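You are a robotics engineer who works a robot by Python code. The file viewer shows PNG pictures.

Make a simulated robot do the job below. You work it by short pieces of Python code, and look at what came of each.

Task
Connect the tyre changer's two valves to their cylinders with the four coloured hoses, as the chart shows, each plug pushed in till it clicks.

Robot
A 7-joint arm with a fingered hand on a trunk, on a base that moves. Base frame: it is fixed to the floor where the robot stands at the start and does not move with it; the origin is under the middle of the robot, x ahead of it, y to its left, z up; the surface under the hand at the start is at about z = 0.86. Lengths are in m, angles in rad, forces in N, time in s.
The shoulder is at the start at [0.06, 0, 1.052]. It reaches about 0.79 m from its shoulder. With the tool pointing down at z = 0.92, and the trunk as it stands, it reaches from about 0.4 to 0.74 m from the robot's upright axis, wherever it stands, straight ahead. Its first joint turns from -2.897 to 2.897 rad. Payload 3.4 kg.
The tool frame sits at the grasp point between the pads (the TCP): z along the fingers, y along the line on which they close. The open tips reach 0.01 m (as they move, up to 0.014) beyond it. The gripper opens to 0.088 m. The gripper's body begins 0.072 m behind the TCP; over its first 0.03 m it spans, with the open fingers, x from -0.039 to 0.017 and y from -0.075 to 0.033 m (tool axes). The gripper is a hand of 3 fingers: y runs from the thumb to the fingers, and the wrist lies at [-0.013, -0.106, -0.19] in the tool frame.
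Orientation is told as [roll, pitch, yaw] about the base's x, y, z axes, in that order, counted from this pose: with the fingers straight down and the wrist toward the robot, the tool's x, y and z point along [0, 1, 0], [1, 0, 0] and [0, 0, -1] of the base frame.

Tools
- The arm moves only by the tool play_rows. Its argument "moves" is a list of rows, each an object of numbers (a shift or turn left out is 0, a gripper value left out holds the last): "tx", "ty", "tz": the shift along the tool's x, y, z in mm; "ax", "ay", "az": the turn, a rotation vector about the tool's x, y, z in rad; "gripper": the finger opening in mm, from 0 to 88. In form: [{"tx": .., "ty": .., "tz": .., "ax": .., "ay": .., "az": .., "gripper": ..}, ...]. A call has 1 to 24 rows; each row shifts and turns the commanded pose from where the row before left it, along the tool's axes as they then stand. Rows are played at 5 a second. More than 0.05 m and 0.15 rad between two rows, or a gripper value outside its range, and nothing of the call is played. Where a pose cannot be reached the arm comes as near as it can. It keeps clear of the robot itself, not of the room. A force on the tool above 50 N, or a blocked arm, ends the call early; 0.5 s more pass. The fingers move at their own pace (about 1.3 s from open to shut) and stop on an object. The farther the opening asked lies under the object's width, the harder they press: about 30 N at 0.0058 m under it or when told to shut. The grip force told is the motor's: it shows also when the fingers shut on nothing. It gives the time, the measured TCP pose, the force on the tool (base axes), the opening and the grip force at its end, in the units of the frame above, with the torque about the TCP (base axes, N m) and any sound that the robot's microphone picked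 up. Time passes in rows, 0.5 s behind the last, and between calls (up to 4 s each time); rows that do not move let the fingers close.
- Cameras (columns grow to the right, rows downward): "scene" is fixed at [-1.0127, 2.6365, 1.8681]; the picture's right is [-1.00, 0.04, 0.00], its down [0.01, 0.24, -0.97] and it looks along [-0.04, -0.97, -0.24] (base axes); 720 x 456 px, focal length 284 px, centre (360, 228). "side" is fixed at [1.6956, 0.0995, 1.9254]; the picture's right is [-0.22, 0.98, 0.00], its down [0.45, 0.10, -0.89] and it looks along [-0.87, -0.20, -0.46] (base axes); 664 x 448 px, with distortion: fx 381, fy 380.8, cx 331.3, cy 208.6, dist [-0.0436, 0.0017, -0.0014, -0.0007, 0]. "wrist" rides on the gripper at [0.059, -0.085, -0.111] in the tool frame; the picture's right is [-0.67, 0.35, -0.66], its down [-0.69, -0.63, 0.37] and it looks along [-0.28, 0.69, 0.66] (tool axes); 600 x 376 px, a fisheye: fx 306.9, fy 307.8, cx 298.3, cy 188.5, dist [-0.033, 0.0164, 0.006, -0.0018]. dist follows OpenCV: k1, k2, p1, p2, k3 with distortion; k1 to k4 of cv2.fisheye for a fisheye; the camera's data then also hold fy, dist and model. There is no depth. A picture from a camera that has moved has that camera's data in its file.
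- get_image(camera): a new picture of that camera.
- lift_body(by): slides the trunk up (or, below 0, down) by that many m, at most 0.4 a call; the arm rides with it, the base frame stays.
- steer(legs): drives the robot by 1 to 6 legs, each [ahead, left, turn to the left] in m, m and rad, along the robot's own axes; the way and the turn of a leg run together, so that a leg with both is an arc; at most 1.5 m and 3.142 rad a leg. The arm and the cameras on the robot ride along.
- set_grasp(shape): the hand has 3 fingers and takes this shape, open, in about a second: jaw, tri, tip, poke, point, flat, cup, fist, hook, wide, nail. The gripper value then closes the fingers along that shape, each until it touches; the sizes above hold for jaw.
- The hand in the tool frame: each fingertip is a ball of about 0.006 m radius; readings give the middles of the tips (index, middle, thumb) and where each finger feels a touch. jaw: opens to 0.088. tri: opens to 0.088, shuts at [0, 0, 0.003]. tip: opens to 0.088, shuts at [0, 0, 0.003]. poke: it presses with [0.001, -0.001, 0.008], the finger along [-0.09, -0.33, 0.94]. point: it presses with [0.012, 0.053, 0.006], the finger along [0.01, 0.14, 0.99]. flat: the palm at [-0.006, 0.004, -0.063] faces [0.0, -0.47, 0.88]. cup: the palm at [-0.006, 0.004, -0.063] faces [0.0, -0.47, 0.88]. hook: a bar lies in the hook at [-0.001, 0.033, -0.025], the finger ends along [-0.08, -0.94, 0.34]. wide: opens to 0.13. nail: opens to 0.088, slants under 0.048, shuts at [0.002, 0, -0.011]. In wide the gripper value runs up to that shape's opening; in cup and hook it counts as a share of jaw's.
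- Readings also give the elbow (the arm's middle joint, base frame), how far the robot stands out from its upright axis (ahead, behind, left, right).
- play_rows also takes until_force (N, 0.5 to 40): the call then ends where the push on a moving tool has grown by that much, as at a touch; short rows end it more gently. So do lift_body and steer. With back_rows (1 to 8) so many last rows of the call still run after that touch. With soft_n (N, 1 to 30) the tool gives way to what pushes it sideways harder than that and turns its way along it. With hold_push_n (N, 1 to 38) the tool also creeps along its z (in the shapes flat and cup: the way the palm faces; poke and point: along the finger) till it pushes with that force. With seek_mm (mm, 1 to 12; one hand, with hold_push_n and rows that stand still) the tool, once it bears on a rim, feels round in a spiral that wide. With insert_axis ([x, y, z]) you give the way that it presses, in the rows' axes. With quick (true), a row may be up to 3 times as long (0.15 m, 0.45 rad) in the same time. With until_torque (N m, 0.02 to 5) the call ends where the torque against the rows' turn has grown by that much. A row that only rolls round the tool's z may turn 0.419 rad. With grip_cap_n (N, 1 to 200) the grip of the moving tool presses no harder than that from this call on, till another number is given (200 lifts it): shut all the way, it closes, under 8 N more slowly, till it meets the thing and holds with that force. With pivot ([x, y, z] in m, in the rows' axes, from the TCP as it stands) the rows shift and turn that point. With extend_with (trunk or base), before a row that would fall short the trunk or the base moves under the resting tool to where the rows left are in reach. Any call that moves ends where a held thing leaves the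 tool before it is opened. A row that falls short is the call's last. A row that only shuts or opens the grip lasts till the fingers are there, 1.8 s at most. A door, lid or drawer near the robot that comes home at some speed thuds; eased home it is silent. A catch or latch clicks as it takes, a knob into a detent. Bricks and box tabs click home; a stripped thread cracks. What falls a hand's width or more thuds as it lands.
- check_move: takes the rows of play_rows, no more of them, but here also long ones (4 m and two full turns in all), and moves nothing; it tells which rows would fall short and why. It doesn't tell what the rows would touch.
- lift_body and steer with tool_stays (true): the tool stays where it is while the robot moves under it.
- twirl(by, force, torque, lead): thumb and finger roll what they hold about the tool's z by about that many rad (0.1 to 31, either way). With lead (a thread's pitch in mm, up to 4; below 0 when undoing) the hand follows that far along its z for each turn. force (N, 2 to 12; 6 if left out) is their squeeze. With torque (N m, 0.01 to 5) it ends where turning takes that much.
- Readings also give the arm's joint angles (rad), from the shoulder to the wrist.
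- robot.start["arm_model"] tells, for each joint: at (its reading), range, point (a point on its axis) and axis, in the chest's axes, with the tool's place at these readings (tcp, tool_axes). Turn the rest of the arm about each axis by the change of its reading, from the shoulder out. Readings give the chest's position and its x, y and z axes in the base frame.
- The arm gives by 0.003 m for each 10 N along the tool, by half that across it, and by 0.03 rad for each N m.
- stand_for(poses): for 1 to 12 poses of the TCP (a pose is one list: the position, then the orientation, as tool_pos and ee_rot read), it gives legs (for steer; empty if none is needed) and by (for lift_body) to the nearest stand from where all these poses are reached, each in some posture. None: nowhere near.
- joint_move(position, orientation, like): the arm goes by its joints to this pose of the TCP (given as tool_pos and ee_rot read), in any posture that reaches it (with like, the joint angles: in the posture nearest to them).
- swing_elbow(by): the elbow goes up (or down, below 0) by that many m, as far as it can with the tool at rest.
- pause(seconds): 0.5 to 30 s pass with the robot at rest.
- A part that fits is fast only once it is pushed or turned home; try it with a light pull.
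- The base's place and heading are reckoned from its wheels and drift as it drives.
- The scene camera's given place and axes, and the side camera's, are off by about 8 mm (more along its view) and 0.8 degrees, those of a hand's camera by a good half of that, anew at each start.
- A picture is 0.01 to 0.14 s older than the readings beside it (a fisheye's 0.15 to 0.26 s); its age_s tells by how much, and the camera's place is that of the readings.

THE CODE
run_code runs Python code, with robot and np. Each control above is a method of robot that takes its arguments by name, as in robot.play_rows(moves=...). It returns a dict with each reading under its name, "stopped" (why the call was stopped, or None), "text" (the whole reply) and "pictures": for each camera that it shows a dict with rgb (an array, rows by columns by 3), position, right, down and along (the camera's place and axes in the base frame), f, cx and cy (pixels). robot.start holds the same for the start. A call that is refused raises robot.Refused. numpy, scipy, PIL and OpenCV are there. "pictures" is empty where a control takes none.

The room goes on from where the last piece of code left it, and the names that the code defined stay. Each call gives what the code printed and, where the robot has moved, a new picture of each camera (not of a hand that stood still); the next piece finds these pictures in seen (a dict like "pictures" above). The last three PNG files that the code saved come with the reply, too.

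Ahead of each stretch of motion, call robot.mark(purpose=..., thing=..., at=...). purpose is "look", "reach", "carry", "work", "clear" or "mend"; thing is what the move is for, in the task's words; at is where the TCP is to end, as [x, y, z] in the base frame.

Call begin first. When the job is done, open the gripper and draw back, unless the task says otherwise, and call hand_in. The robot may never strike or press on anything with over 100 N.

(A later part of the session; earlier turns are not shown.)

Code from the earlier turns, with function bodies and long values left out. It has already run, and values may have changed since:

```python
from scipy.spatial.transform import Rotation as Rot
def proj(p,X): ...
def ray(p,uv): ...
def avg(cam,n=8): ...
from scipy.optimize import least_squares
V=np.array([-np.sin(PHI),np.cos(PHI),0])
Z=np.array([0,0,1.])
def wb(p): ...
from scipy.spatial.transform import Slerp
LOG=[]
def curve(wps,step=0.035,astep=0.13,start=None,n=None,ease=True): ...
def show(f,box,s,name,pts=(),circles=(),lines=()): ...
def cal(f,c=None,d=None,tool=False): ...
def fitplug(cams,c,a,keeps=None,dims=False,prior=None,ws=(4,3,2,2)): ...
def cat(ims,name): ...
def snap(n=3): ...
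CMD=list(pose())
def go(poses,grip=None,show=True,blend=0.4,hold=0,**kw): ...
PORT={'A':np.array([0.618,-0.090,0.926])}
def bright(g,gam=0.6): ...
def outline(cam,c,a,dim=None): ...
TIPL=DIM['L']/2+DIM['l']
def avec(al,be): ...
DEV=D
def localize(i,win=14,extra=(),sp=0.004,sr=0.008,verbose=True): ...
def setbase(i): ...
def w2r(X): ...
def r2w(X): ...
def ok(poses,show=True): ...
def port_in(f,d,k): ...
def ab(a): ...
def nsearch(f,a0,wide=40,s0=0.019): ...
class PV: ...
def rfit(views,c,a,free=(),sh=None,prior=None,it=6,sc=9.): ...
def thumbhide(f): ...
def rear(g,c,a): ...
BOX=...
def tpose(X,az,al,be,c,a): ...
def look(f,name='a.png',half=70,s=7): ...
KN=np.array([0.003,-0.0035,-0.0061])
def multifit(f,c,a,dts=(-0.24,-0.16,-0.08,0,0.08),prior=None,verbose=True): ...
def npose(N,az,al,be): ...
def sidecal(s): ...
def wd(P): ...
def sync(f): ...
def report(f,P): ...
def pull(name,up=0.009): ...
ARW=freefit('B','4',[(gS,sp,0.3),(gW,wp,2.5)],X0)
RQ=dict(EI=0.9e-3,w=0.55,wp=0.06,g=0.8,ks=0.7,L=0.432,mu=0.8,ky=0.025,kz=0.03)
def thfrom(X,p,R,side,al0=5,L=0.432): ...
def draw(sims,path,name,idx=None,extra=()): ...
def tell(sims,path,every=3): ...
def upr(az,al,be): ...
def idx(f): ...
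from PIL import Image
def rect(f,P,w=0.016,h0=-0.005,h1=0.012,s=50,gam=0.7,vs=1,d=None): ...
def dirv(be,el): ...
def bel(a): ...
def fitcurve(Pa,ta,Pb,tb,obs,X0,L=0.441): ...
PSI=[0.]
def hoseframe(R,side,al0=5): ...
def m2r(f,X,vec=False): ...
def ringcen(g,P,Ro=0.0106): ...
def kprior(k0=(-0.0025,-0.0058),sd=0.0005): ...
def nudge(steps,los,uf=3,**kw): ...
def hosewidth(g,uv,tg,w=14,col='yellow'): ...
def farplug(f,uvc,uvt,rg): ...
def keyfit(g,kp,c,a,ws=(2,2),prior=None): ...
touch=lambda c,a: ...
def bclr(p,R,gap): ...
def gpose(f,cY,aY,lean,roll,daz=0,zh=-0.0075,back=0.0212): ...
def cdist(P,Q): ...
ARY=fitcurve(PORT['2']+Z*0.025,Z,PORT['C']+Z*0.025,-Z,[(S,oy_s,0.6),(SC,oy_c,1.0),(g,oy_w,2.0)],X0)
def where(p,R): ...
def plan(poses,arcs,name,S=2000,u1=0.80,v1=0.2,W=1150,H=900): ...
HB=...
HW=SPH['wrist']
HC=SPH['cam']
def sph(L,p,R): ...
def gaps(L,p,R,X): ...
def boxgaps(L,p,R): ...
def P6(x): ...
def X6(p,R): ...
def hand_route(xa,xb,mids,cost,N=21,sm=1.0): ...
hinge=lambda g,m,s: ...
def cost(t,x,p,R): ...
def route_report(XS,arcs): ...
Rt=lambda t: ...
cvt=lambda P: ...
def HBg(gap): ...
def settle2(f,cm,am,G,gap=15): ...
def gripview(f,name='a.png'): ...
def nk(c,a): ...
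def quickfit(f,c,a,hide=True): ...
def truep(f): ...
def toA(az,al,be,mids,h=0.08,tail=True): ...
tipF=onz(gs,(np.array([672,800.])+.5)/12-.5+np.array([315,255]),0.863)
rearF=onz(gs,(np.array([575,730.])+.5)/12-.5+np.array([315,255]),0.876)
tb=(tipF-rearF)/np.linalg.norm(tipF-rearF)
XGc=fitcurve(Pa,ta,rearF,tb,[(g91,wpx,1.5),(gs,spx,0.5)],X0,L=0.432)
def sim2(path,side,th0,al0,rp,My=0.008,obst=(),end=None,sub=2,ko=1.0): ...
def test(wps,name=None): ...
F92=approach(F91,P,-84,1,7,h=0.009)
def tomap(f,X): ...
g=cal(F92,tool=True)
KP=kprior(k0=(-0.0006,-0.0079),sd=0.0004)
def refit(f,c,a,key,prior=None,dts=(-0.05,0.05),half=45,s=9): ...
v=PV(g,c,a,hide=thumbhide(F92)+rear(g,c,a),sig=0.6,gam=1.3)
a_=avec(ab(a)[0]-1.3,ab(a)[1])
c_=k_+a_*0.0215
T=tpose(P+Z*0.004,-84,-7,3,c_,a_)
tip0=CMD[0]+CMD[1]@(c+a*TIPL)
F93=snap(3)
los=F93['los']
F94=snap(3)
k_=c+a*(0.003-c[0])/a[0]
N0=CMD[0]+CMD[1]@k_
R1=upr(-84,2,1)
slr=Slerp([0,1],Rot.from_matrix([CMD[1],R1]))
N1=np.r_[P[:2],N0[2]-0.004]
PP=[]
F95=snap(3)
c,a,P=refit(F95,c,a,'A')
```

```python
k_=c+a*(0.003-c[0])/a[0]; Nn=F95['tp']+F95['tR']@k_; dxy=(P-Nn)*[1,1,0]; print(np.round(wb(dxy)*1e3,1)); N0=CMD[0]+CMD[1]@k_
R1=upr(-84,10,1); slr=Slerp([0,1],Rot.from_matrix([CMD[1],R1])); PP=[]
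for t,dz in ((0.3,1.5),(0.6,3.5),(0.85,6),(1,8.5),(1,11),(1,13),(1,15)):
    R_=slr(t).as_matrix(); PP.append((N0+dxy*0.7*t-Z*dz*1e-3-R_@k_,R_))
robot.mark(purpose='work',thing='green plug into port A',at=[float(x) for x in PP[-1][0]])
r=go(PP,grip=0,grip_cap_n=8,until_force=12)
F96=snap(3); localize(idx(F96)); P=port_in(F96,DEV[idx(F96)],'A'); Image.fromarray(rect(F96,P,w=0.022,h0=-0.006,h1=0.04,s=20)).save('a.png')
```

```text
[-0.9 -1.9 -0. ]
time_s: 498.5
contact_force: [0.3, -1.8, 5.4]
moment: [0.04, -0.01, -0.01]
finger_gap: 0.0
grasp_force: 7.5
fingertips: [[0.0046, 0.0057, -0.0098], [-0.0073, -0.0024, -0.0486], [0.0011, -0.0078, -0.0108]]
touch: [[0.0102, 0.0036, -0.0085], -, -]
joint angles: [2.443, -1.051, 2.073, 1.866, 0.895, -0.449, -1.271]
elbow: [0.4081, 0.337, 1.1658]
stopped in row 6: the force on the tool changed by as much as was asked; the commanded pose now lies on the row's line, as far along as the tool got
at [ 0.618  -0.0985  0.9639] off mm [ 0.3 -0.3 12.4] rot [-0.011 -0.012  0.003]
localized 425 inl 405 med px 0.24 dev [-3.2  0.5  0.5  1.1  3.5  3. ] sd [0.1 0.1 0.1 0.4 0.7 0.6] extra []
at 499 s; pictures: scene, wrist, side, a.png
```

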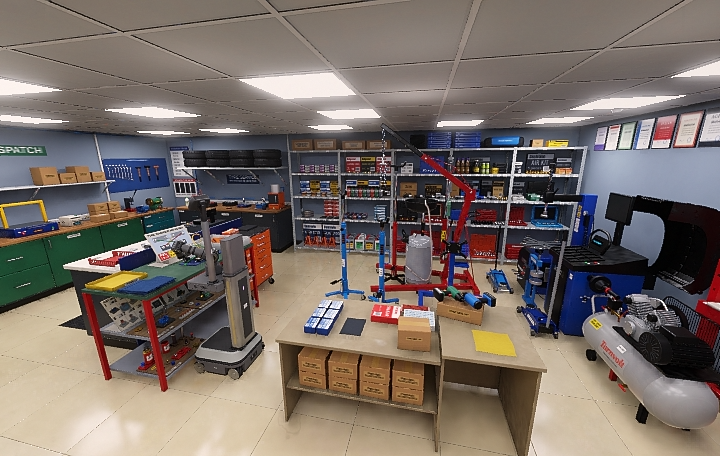

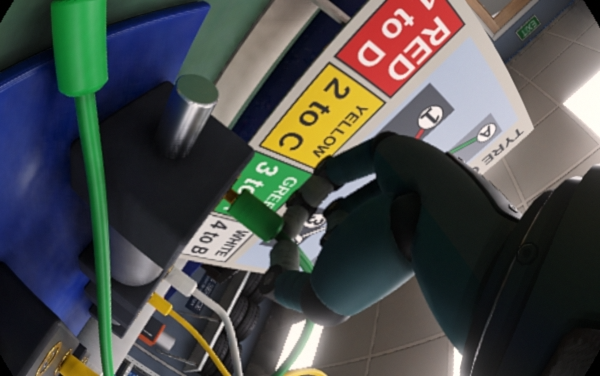

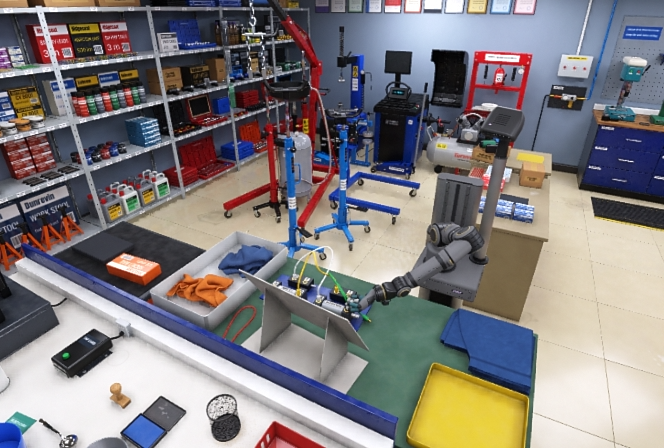

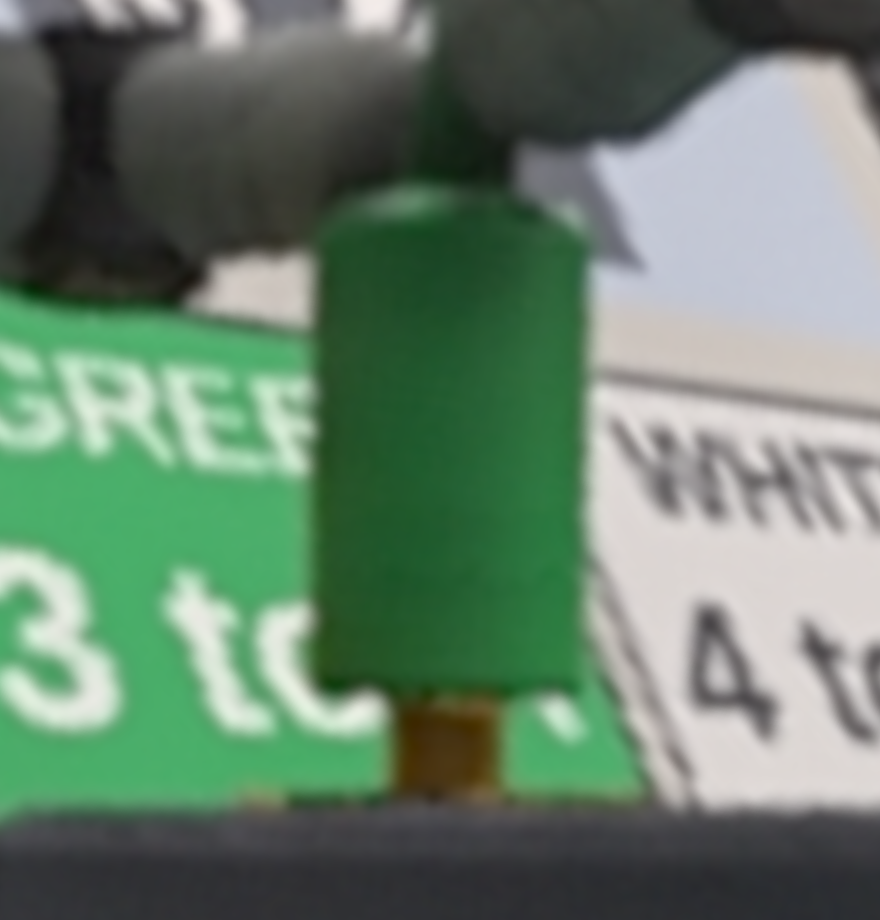

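```python
p,R=CMD; sd=np.array([0.2,-1.6,0])*1e-3
PP=[(p+sd*t-Z*dz*1e-3,R) for t,dz in ((0.6,0.3),(1,1.5),(1,3.5),(1,5.5),(1,7.5),(1,9))]
r=go(PP,until_force=15)
F97=snap(3); localize(idx(F97)); P=port_in(F97,DEV[idx(F97)],'A'); Image.fromarray(rect(F97,P,w=0.022,h0=-0.006,h1=0.04,s=20)).save('a.png')
```

```text
time_s: 500.2
contact_force: [2.2, -2.2, 15.3]
moment: [0.15, -0.04, -0.06]
finger_gap: 0.0
grasp_force: 7.6
fingertips: [[0.0051, 0.0052, -0.0099], [-0.0073, -0.0024, -0.0486], [0.0011, -0.0078, -0.0108]]
touch: [[0.0079, 0.0049, -0.0087], -, -]
joint angles: [2.456, -1.061, 2.08, 1.857, 0.888, -0.449, -1.257]
elbow: [0.4084, 0.3327, 1.1603]
at [ 0.6172 -0.1002  0.9619] off mm [-1.  -0.1  7. ] rot [ 0.007 -0.001 -0.002]
localized 391 inl 370 med px 0.25 dev [-2.5  0.9 -0.3 -0.7  3.9  5.7] sd [0.1 0.1 0.1 0.4 0.7 0.6] extra []
at 500 s; pictures: scene, wrist, side, a.png
```

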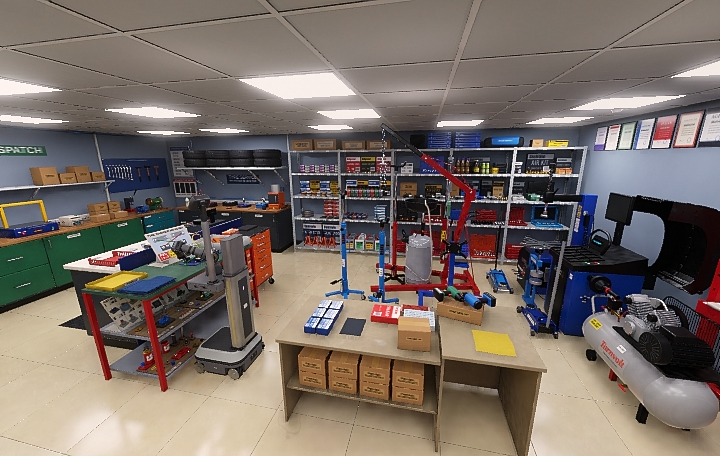

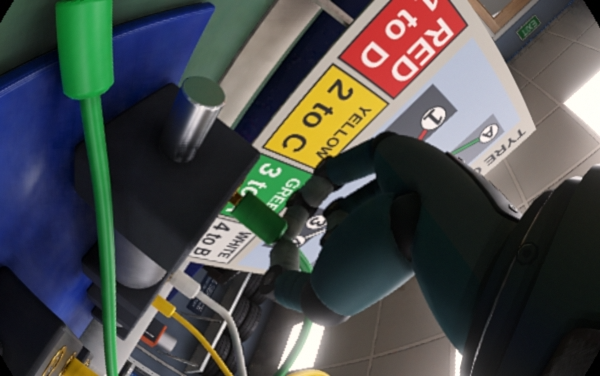

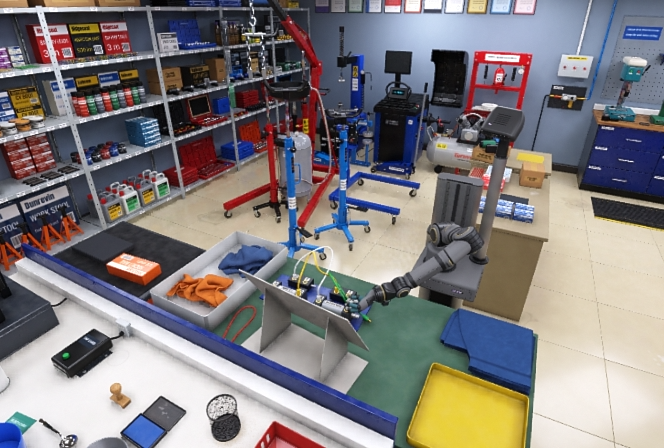

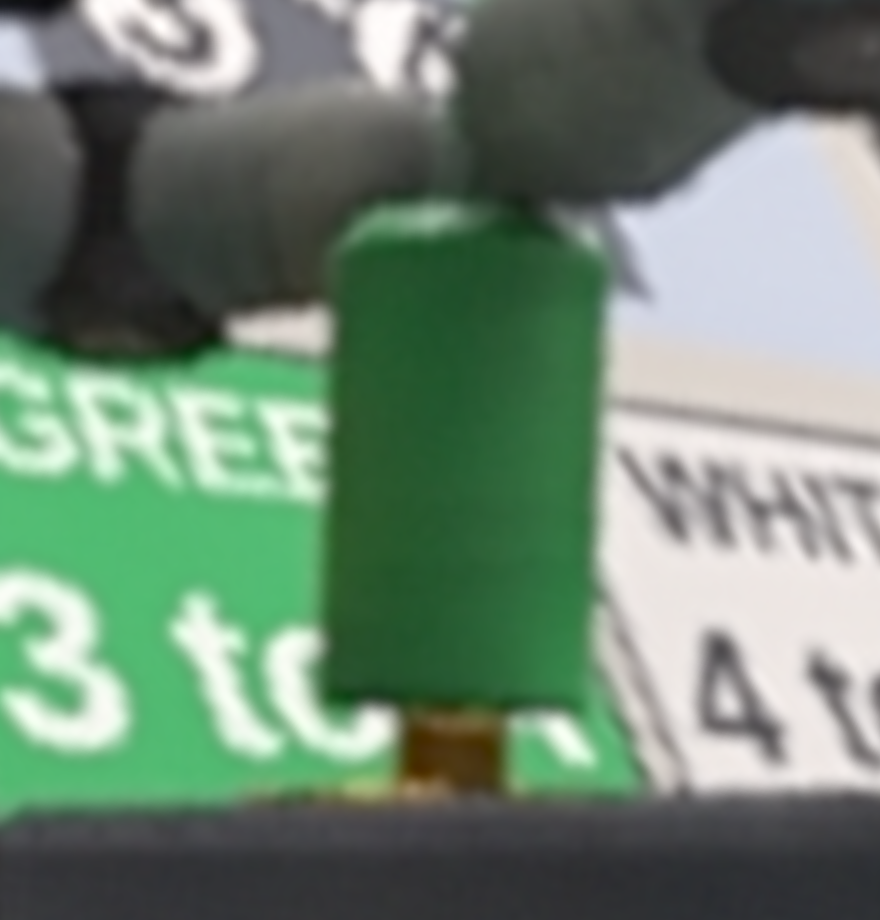

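```python
for i in (93,94,95,96,104,105,106,107,128,129,130,141,142,143,144,162,163,164,165):
    l=LOG[i]; print(i,l['time_s'],np.round(l['tool_pos'],4),l['contact_force'],l.get('moment'),[x for x in l['text'].split('\n') if x.startswith(('heard','stopped','touch'))].__repr__()[:150])
gripview(F97)
```

```text
93 267.8 [ 0.5941 -0.221   0.972 ] [0.0, 0.3, 1.1] [0.02, -0.07, 0.04] ['touch: [[0.0057, 0.0042, -0.008], -, -]', "stopped in row 6: the force on the tool changed by as much as was asked; the commanded pose now lies on t
94 269.3 [ 0.5938 -0.2129  0.9693] [1.2, 0.0, 1.2] [0.02, -0.03, 0.02] ['touch: [[0.008, 0.0047, -0.0076], -, -]']
95 273.2 [ 0.5941 -0.214   0.9587] [2.5, -0.2, 9.8] [0.0, -0.09, -0.02] ['touch: [[0.0077, 0.0037, -0.0071], -, -]', 'heard: snap']
96 274.3 [ 0.5925 -0.215   0.9605] [0.3, -0.8, -1.7] [-0.02, -0.06, 0.0] ['touch: [[0.0106, 0.0046, -0.0072], -, -]']
104 304.9 [ 0.4516 -0.3667  0.9565] [-0.5, 0.0, -0.5] [0.0, -0.01, -0.01] []
105 306.5 [ 0.4496 -0.3648  0.9432] [0.0, 0.4, 2.4] [0.02, 0.01, 0.0] []
106 308.4 [ 0.4491 -0.3628  0.9315] [-0.3, -0.6, 8.6] [0.06, 0.01, 0.02] ['touch: [[0.007, 0.0011, -0.006], -, [0.0052, -0.0064, -0.0063]]', 'heard: snap']
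107 309.8 [ 0.4501 -0.3624  0.9357] [-0.3, 1.5, -6.2] [-0.1, 0.0, 0.02] []
128 355.8 [ 0.4984 -0.1628  0.9444] [0.4, 0.2, 2.4] [0.01, 0.0, -0.02] []
129 357.6 [ 0.4969 -0.1619  0.9336] [-0.3, -0.8, 10.4] [0.08, -0.01, 0.01] ['touch: [[0.0073, 0.0023, -0.0044], -, [0.0066, -0.0056, -0.0051]]', 'heard: snap']
130 359.8 [ 0.4978 -0.1621  0.9383] [-0.6, 0.5, -6.7] [-0.06, -0.03, 0.01] []
141 382.2 [ 0.5763 -0.3005  0.9728] [-1.1, 0.3, -0.4] [0.02, -0.05, 0.01] []
142 383.6 [ 0.5763 -0.3006  0.9666] [-0.7, -0.2, 2.6] [-0.02, 0.03, 0.02] []
143 385.7 [ 0.5776 -0.3003  0.9548] [-0.5, 0.0, 10.5] [0.07, 0.04, -0.04] ['touch: [-, -, [0.0062, -0.0076, -0.0045]]', 'heard: snap']
144 387.1 [ 0.5778 -0.3022  0.9605] [-0.4, 1.3, -6.9] [-0.01, -0.03, 0.01] []
162 441.5 [ 0.5746 -0.2995  0.9675] [-1.1, -0.1, 3.2] [0.01, 0.0, -0.04] []
163 443.5 [ 0.5742 -0.2985  0.957 ] [-2.7, 0.8, 14.7] [0.04, 0.06, 0.04] ['touch: [[0.0056, 0.0033, -0.0046], -, [0.0062, -0.0049, -0.0056]]']
164 444.9 [ 0.5731 -0.2981  0.9537] [1.3, -0.9, 12.5] [0.09, 0.04, 0.02] ['heard: snap']
165 446.6 [ 0.5734 -0.2989  0.959 ] [0.6, 1.2, -3.4] [0.0, -0.03, 0.02] []
at 500 s; pictures: a.png
```

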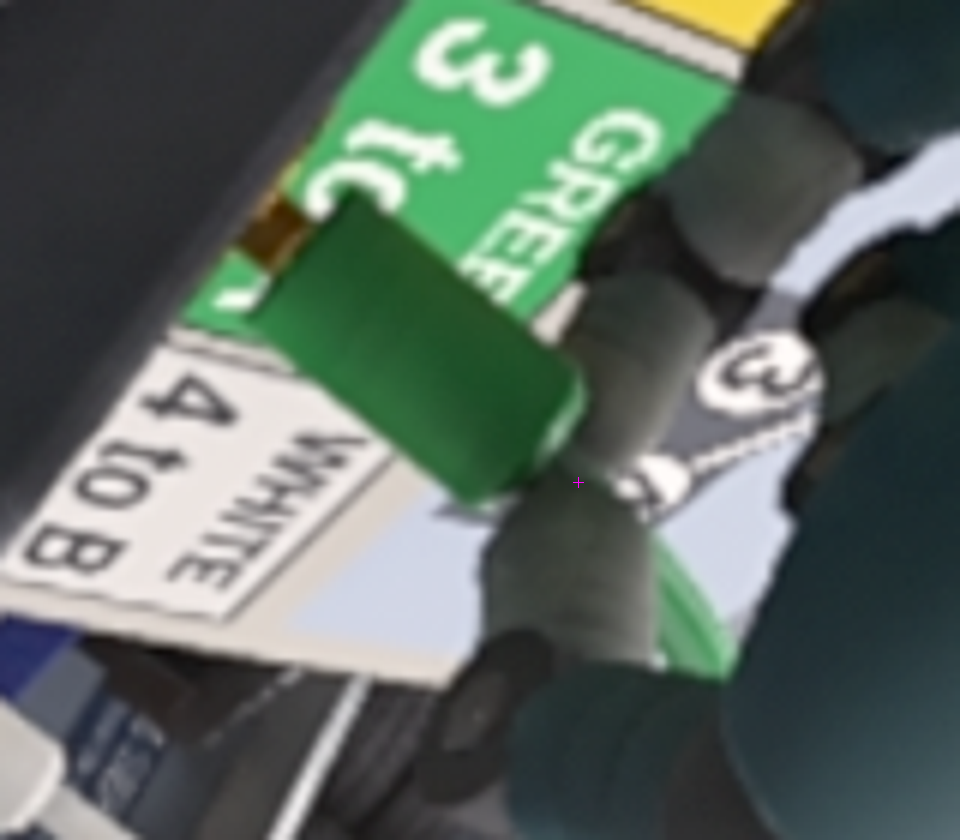

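```python
p,R=CMD; sd=np.array([2.0,-1.7,0])*1e-3
PP=[(p+sd*t-Z*dz*1e-3,R) for t,dz in ((0.4,0),(0.8,0.3),(1,1),(1,2))]
r=go(PP,until_force=8,hold=1)
F98=snap(3); localize(idx(F98)); P=port_in(F98,DEV[idx(F98)],'A'); Image.fromarray(rect(F98,P,w=0.022,h0=-0.006,h1=0.04,s=20)).save('a.png')
```

```text
time_s: 501.4
contact_force: [-1.0, 0.8, 12.6]
moment: [0.08, -0.05, -0.02]
finger_gap: 0.0
grasp_force: 8.4
fingertips: [[0.0043, 0.0061, -0.009], [-0.0073, -0.0024, -0.0486], [0.0011, -0.0078, -0.0108]]
touch: [[0.0089, 0.0037, -0.0089], -, -]
joint angles: [2.464, -1.073, 2.084, 1.845, 0.892, -0.445, -1.255]
elbow: [0.411, 0.3328, 1.1618]
heard: snap
at [ 0.6197 -0.1005  0.9585] off mm [-0.5  1.3  5.6] rot [ 0.007  0.003 -0.001]
localized 330 inl 311 med px 0.26 dev [-3.1 -0.2 -0.1  1.2  2.3  4.5] sd [0.1 0.1 0.1 0.5 0.7 0.6] extra []
at 501 s; pictures: scene, wrist, side, a.png
```

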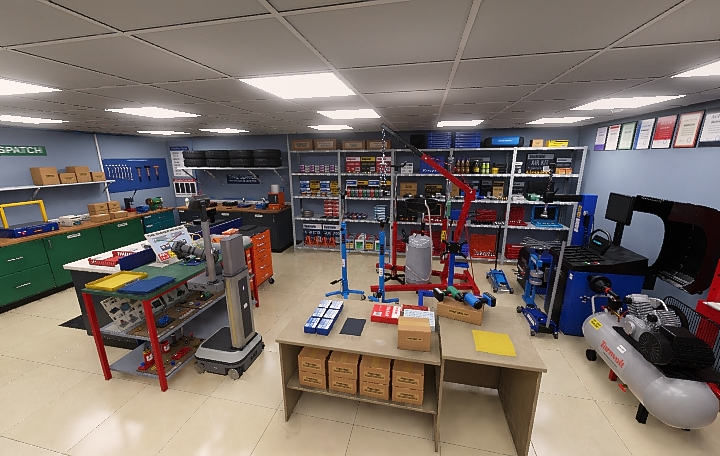

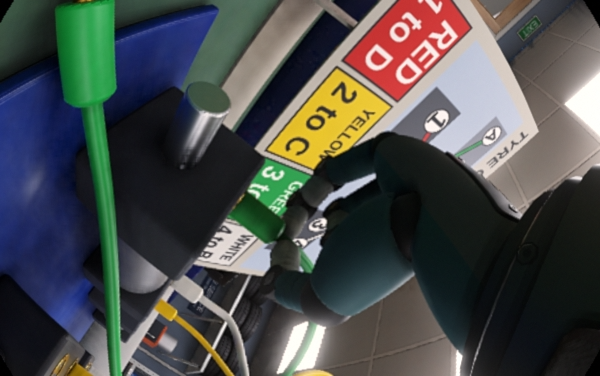

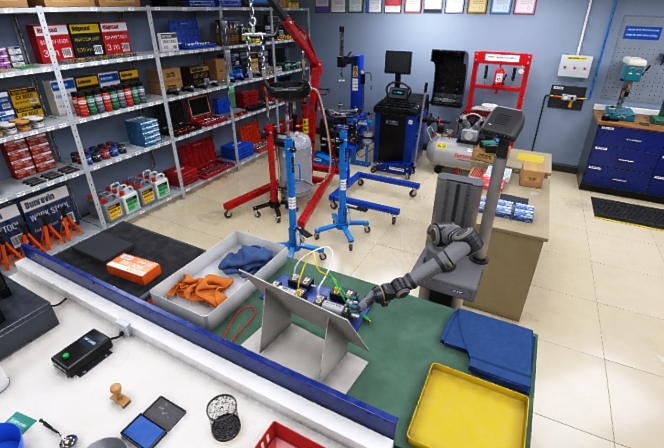

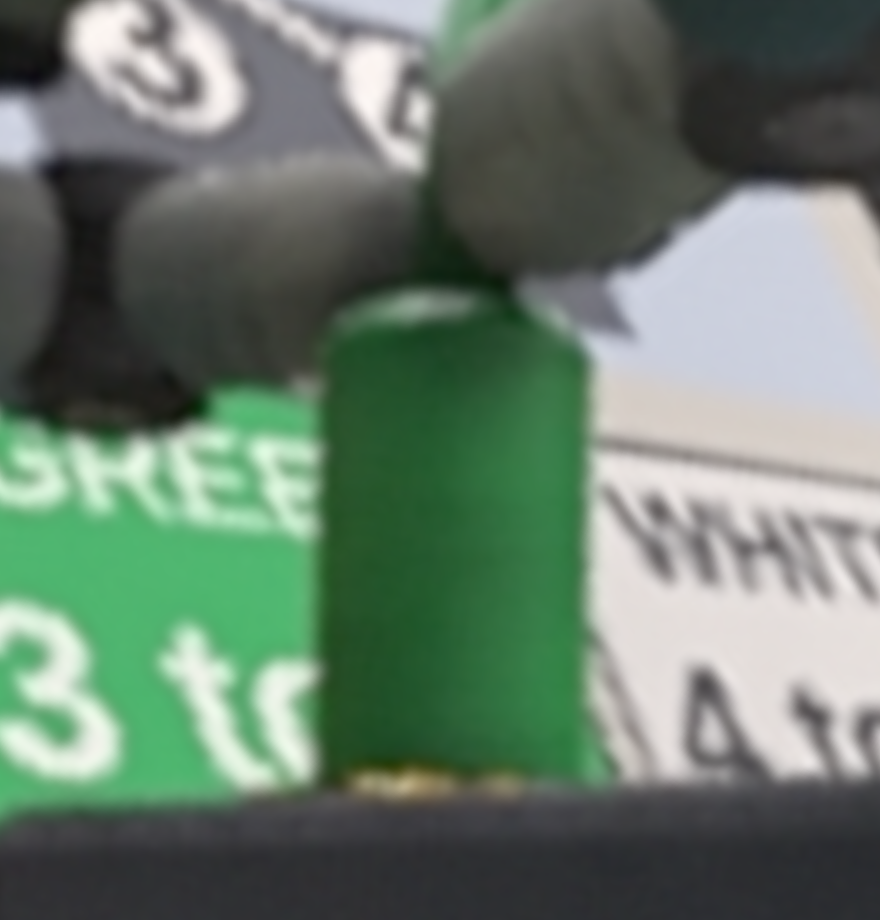

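```python
F99=pull('green plug in port A',up=0.0115); localize(idx(F99)); P=port_in(F99,DEV[idx(F99)],'A'); Image.fromarray(rect(F99,P,w=0.022,h0=-0.006,h1=0.04,s=14)).save('a.png')
sd_=avg('side',8); gs=sidecal(sd_); cat([show(bright(gs,0.8),(315,255,385,335),12,None)],'b.png')
```

```text
time_s: 502.9
contact_force: [-0.2, 1.5, -6.6]
mean force: [-0.05, 0.72, -4.24]
moment: [-0.06, -0.02, 0.0]
finger_gap: 0.0001
grasp_force: 7.8
fingertips: [[0.0041, 0.0058, -0.0089], [-0.0073, -0.0024, -0.0486], [0.0011, -0.0078, -0.0108]]
joint angles: [2.45, -1.061, 2.068, 1.854, 0.885, -0.429, -1.26]
elbow: [0.4077, 0.3357, 1.1628]
at [ 0.6185 -0.1005  0.9623] off mm [-1.7  1.3 -2.1] rot [ 0.009  0.011 -0.001]
localized 385 inl 366 med px 0.24 dev [-1.9  0.2  0.3  1.1  2.   4.3] sd [0.1 0.1 0.1 0.4 0.7 0.6] extra []
at 503 s; pictures: scene, wrist, side, a.png, b.png
```

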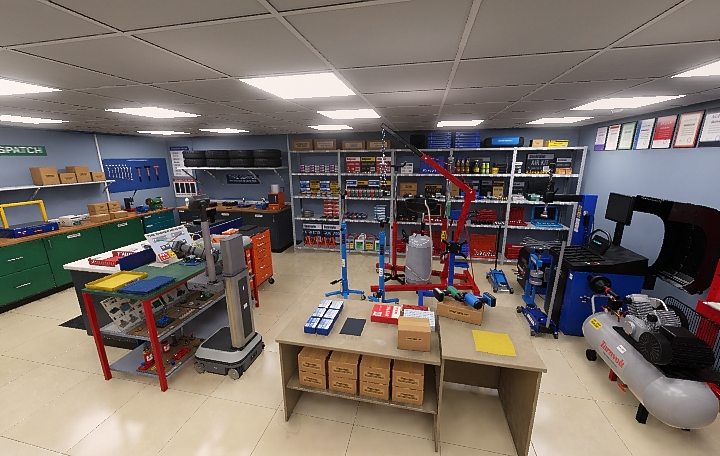

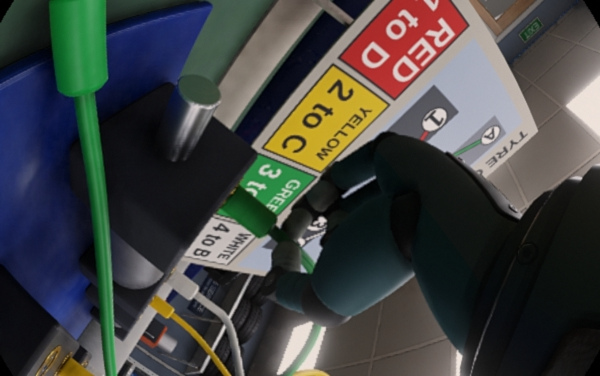

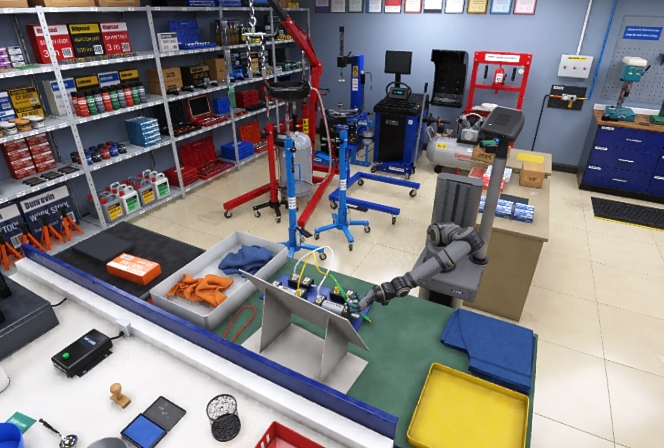

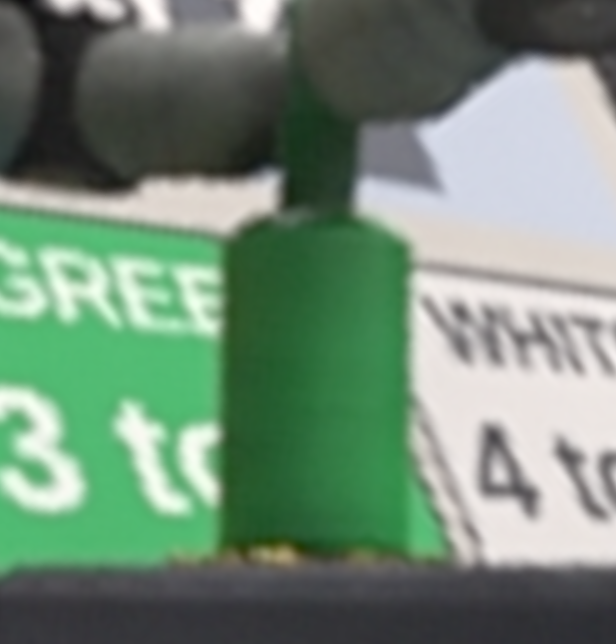

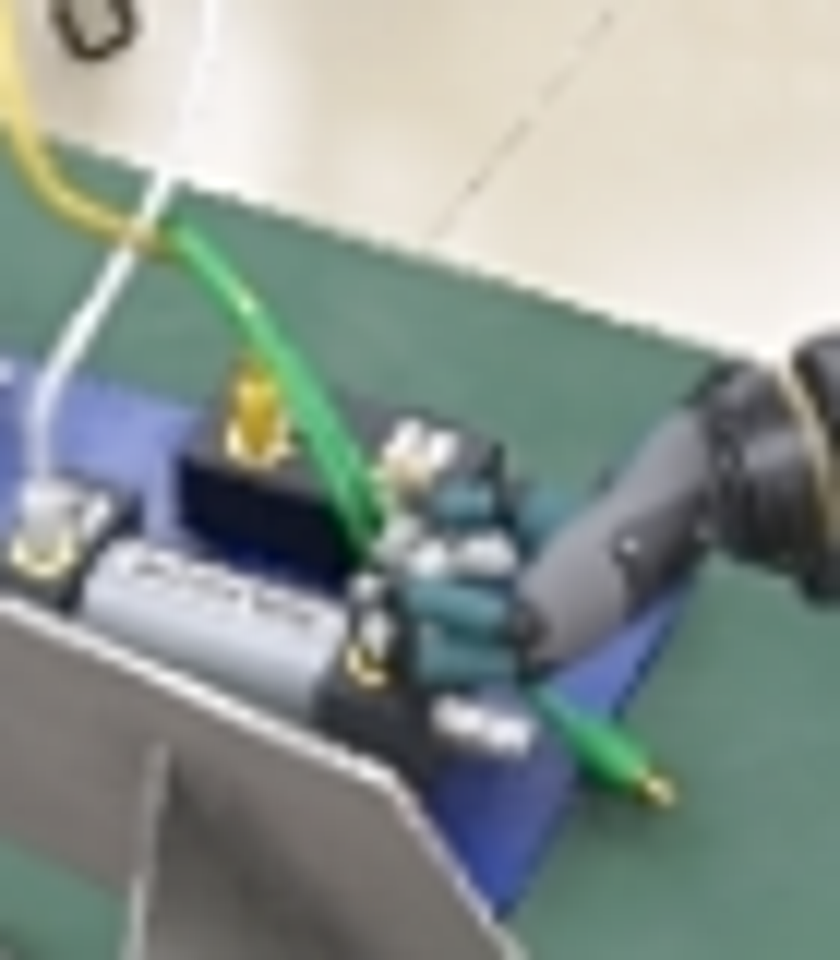

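```python
setbase(idx(F99)); g99=cal(F99,d=DEV[idx(F99)]); g98=cal(F98,d=DEV[idx(F98)])
c=g99['position']+ray(g99,np.array([77.,42]))*0.088; a=g99['position']+ray(g99,np.array([74.,0]))*0.085-c; a/=np.linalg.norm(a); print(np.round(wb(c),4),bel(a))
c=(tipF+rearF)/2-tb*0.006; a=tb.copy(); print(np.round(wb(c),4),bel(a),proj(g99,np.array([c-a*0.012,c,c+a*0.012])))
def res(x):
    c_,a_=x[:3],x[3:]/np.linalg.norm(x[3:]); return np.r_[(proj(g99,c_-a_*0.012)-[82,91])/1.5,(proj(g98,c_-a_*0.012)-[90.5,101])/1.5,(proj(g98,c_+a_*0.012)-[85,10])/3,(proj(gs,c_+a_*TIPL)-((np.array([672,800.])+.5)/12-.5+np.array([315,255])))/0.5,(np.linalg.norm(x[3:])-1)*10]
x=least_squares(res,np.r_[c,a],x_scale=[1e-3]*3+[.05]*3).x; c,a=x[:3],x[3:]/np.linalg.norm(x[3:]); print(np.round(wb(c),4),bel(a))
c,a,_=fitplug([g98,g99],c,a,ws=(8,5,3,2)); print(np.round(wb(c),4),bel(a),'tip',np.round(wb(c+a*TIPL),4)); cF,aF=c,a
cat([show(bright(g_,0.7),(20,0,160,140),5,None,pts=list(outline(g_,c,a)[0][::2])) for g_ in (g98,g99)],'a.png')
```

```text
[0.5736 0.1264 0.8699] [ 95.2 -20. ]
[0.571  0.1279 0.8716] [ 86.6 -20.1] [[74.1839631  86.36429205]
 [73.44595344 42.63127883]
 [75.63973662 -4.66622911]]
[0.5718 0.1268 0.8732] [ 89.7 -23.1]
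fit n [31, 30] rms px 0.4 sd mm/mrad [ 0.1  0.2  0.1 15.  22.6]
[0.5708 0.1297 0.8736] [ 90.8 -22.9] tip [0.5705 0.1528 0.8639]
at 503 s; pictures: a.png
```

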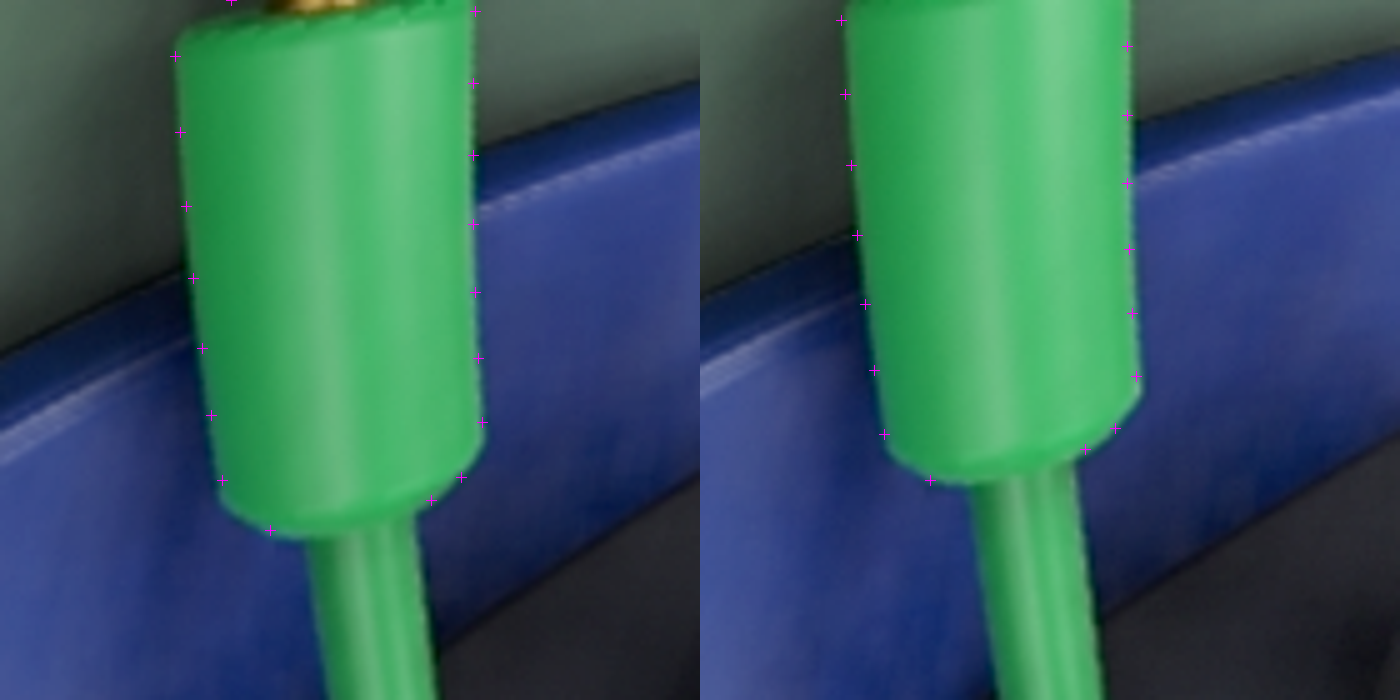

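```python
cat([show(bright(g99,0.7),(0,0,600,376),2,None)],'a.png')
wpx=np.array([(84,110),(90,150),(97,200),(103,260),(108,320),(110,370),(305,262),(316,332),(303,355),(285,372)],float)
spx=(np.array([(365,520),(320,430),(250,310),(200,255),(175,235),(545,700)],float)+.5)/12-.5+np.array([315,255])
Pa=PORT['A']+Z*0.034; rearF=cF-aF*0.012
XGA=fitcurve(Pa,Z,rearF,aF,[(g99,wpx,1.5),(gs,spx,0.5)],XGc[::20],L=0.432); print(cdist(XGA[::10],ARY),cdist(XGA[::10],ARW))
cat([show(bright(gs,0.8),(315,255,385,335),10,None,lines=[XGA,ARY]),show(bright(g99,0.7),(0,0,500,376),2,None,lines=[XGA])],'a.png')
BOX['plugA']=((0.612,0.626),(0.064,0.078),(0.86,0.952)); BOX['plug2']=((0.511,0.525),(-0.031,-0.017),(0.86,0.931)); BOX['plug4']=((0.516,0.530),(-0.231,-0.217),(0.86,0.931))
for lean in (14,5):
  for roll in (0,15,30):
    for daz in (0,15):
        Gt=gpose(F99,cF,aF,lean,roll,daz,zh=-0.008); print(lean,roll,daz,np.round(boxgaps(HBg(15)+HC,*Gt)*1e3).astype(int),int(gaps(HB+HC+HW,*Gt,XGA[:-45]).min()*1e3),wd([Gt]))
```

```text
cost 15.4 len 0.432
[[ 6.190e-01  7.100e-02  9.610e-01]
 [ 6.180e-01  5.800e-02  9.930e-01]
 [ 6.110e-01  3.000e-02  1.016e+00]
 [ 5.980e-01 -1.000e-03  1.027e+00]
 [ 5.750e-01 -2.900e-02  1.027e+00]
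 [ 5.480e-01 -4.700e-02  1.013e+00]
 [ 5.260e-01 -4.800e-02  9.860e-01]
 [ 5.180e-01 -3.000e-02  9.560e-01]
 [ 5.280e-01 -4.000e-03  9.340e-01]
 [ 5.460e-01  2.300e-02  9.190e-01]
 [ 5.610e-01  5.300e-02  9.050e-01]
 [ 5.690e-01  8.500e-02  8.920e-01]
 [ 5.710e-01  1.190e-01  8.780e-01]]
(1, [-1, 1, 0]) (1, [0, 1, -1])
14 0 0 [ 10  11   4  16  11  15   7   9  11  13  45  61  22  36 102 124 136] 26 [402]
14 0 15 [ 10  14  10  21  11  15  14  12  16  14  40  57  22  32  98 120 125] 27 [415]
14 15 0 [ 13  15  15  22   8   8   8  11  15  21  32  51  14  28  75  92 105] 41 [366]
14 15 15 [ 13  18  19  26   8   8  13  12  16  19  26  41  14  19  73  92 103] 39 [390]
14 30 0 [16 19 21 24  4  0 11 16 22 31 16 35  4 19 42 53 65] 48 [347]
14 30 15 [16 22 24 26  4  0 12 14 20 27  7 16  4  7 42 53 65] 41 [380]
5 0 0 [ 10  11   6  17  11  15  14  14  19  21  49  66  21  40  89 110 127] 35 [390]
5 0 15 [ 10  15  14  24  11  15  17  17  24  22  45  63  21  36  89 110 124] 38 [395]
5 15 0 [13 16 16 29  8  8 16 16 22 27 38 57 13 31 63 79 95] 48 [355]
5 15 15 [13 19 22 34  8  8 20 17 24 26 29 48 13 22 63 79 95] 48 [373]
5 30 0 [16 21 26 32  4  1 18 20 28 35 21 40  4 19 31 42 57] 54 [339]
5 30 15 [16 24 30 33  4  1 20 19 27 32  9 23  4 10 31 42 57] 46 [367]
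at 503 s; pictures: a.png
```

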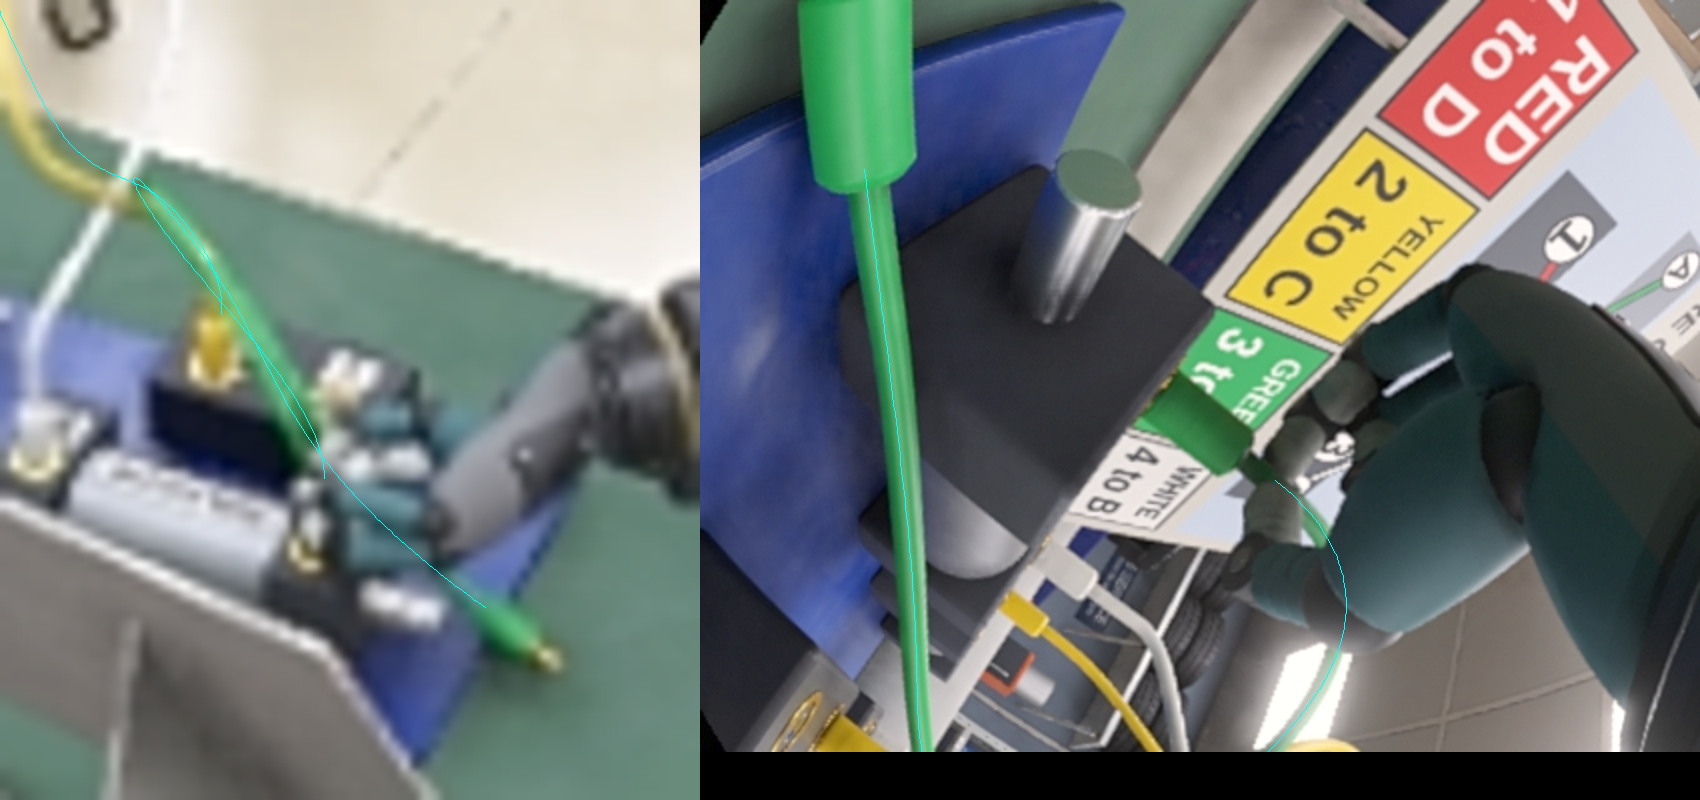

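```python
PSI[0]=0; GA=(F99['tp'],F99['tR']); RA=dict(RQ,ky=0.4,kz=0.4,mu=0.8)
RAe=upr(-84,0,0); GA0=(w2r(PORT['A']+Z*0.033)-RAe@KN,RAe)
s_=np.linspace(0,1,241); XG2=XGA+np.outer(np.sin(np.pi*s_)**2,V*0.022)
S0=sim2([GA0]*3,-1,thfrom(XG2,*GA0,-1,al0=0),0,RA,9,obst=[ARY,ARW]); P_,_,_,_,Rs_=S0[-1]
print(np.round([wb(q) for q in P_[::3]],3)); inner=Rs_[-1][:,1]; print('inner at free end',np.round(wb(inner),2),'axis',bel(Rs_[-1][:,0]),'inner at A',np.round(wb(Rs_[0][:,1]),2))
innerA=hoseframe(RAe,-1,0)[:,1]; ENDA=(PORT['A']+Z*0.025,np.array([-Z,innerA,np.cross(-Z,innerA)]).T,np.array([0.5,0.5,0.5]))
def psi_for(R,al0,inner):
    a=R@avec(al0,0); y=R[:,1]; i_=inner-a*(inner@a); return -np.degrees(np.arctan2(np.cross(y,i_)@a,y@i_))
for roll in (0,15,25):
    Gt=gpose(F99,cF,aF,12,roll,0,zh=-0.008); PSI[0]=psi_for(Gt[1],12,inner); print(roll,PSI[0],np.round(wb(hoseframe(Gt[1],1,12)[:,1]),2))
PG0=P_
```

```text
[[ 0.619  0.071  0.96 ]
 [ 0.607  0.054  1.013]
 [ 0.575  0.009  1.031]
 [ 0.542 -0.035  1.012]
 [ 0.525 -0.043  0.959]
 [ 0.533 -0.005  0.917]
 [ 0.547  0.048  0.894]
 [ 0.561  0.103  0.88 ]]
inner at free end [0.3  0.22 0.93] axis [ 77.8 -16.4] inner at A [-0.99 -0.14 -0.03]
0 72.43937855102865 [0.3  0.37 0.88]
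15 57.32235873765883 [0.31 0.35 0.88]
25 47.320284558132684 [0.31 0.33 0.89]
at 503 s; pictures: none, as the robot has not moved
```

```python
Gt=gpose(F99,cF,aF,12,15,0,zh=-0.008); PSI[0]=psi_for(Gt[1],12,inner); print(np.round(X6(*Gt),3))
Xrev=np.r_[[r2w(Gt[0]+Gt[1]@KN)],XG2[::-1][12::12],[PORT['A']+Z*0.025]]; thB=thfrom(Xrev,*Gt,1,al0=12)
RB=dict(RQ,ky=0.04,kz=0.2,mu=0.8)
S0=sim2([Gt]*3,1,thB,10,RB,9,obst=[ARY,ARW],end=ENDA); thB=S0[-1][2]; print(S0[-1][1],np.round([wb(q) for q in S0[-1][0][::4]],3).tolist())
def to3(W,name=None,obst=(ARY,ARW),G_=None):
    G_=G_ or Gt; P=[G_]+curve([P6(np.array(w)) for w in W],start=G_,step=0.018,astep=0.1); S_=sim2(P,1,thB,10,RB,9,obst=list(obst),end=ENDA); tell(S_,P,2)
    HP_=HBg(3)+[((0.024,-0.001,-0.002),0.008),((0.044,0,0.004),0.004)]
    print(' box',[int(boxgaps(HP_+HC,*w).min()*1e3) for w in P[::2]],'\n Y',[int(gaps(HP_+HC+HW,*w,ARY).min()*1e3) for w in P[::2]],'\n W',[int(gaps(HP_+HC+HW,*w,ARW).min()*1e3) for w in P[::2]])
    if name: draw(S_,P,name,extra=[ARY,ARW])
    return P,S_
W1=[(0.562,0.125,0.91,-92,65,-14),(0.51,0.12,0.955,-95,40,-10),(0.44,0.04,0.965,-95,25,-6),(0.435,-0.06,0.965,-92,22,-4),(0.48,-0.145,0.97,-90,22,-3),(0.522,-0.172,0.975,-90,22,-3),(0.522,-0.172,0.95,-90,22,-3)]
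P,S_=to3(W1,'s1.png'); P,S_=to3(W1,'s2.png',obst=[ARY])
sync(F99); print(ok([npose(w2r(PORT['A'])+Z*0.04+V*0.05,-88,30,0),(Gt[0]-Gt[1][:,2]*0.04,Gt[1])]+P[::2]+[P[-1]]),wd(P[::4]))
```

```text
[  0.568   0.11    0.879 -34.788  78.7   -14.7  ]
[10.4  3.1] [[0.568, 0.11, 0.879], [0.553, 0.036, 0.898], [0.528, -0.032, 0.928], [0.528, -0.051, 0.997], [0.569, 0.006, 1.025], [0.611, 0.059, 0.991]]
0:(10,3|41t) 2:(8,1|44t) 4:(6,-2|47t) 6:(7,-1|46t) 8:(6,-2|47t) 10:(5,-3|48t) 12:(4,-5|49t) 14:(4,-7|51t) 16:(4,-8|50f) 18:(4,-9|48f) 20:(5,-9|46f) 22:(7,-8|45f) 24:(10,-4|44f) 26:(8,-8|42f) 28:(10,-6|41f) 30:(12,-4|40b) 32:(15,0|34b) 34:(14,0|37b)
free plug [0.625 0.071 0.943] bearing 11 el -84
 box [-3, 0, 5, 14, 24, 38, 47, 44, 35, 28, 36, 38, 36, 49, 29, 19, 23, -1] 
 Y [100, 116, 130, 140, 145, 141, 135, 121, 104, 88, 71, 55, 46, 42, 43, 44, 32, 44] 
 W [127, 142, 151, 158, 162, 166, 169, 156, 138, 118, 95, 74, 59, 35, 20, 22, 1, 17]
0:(10,3|41t) 2:(8,0|44t) 4:(6,-2|47t) 6:(4,-6|50f) 8:(6,-2|47t) 10:(5,-3|48t) 12:(4,-5|49t) 14:(4,-7|51t) 16:(4,-8|50f) 18:(4,-9|48f) 20:(5,-9|46f) 22:(6,-9|45f) 24:(7,-9|43f) 26:(8,-8|42f) 28:(10,-6|41f) 30:(12,-4|40b) 32:(15,0|34b) 34:(14,0|37b)
free plug [0.625 0.071 0.943] bearing 12 el -84
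 box [-3, 0, 5, 14, 24, 38, 47, 44, 35, 28, 36, 38, 36, 49, 29, 19, 23, -1] 
 Y [100, 116, 130, 140, 145, 141, 135, 121, 104, 88, 71, 55, 46, 42, 43, 44, 32, 44] 
 W [127, 142, 151, 158, 162, 166, 169, 156, 138, 118, 95, 74, 59, 35, 20, 22, 1, 17]
would fall short: row 18, 19, 20, 21 (row 18: joint 1, 2 at its end (1 is at the shoulder); short by 0.019 m and 0.0 rad; another posture of the arm reaches the last pose; with extend_with the robot looks for a place from which the rows are in reach)
False [364, 350, 365, 316, 270, 264, 301, 366, 435]
at 503 s; pictures: scene, wrist, side, s1.png, s2.png
```

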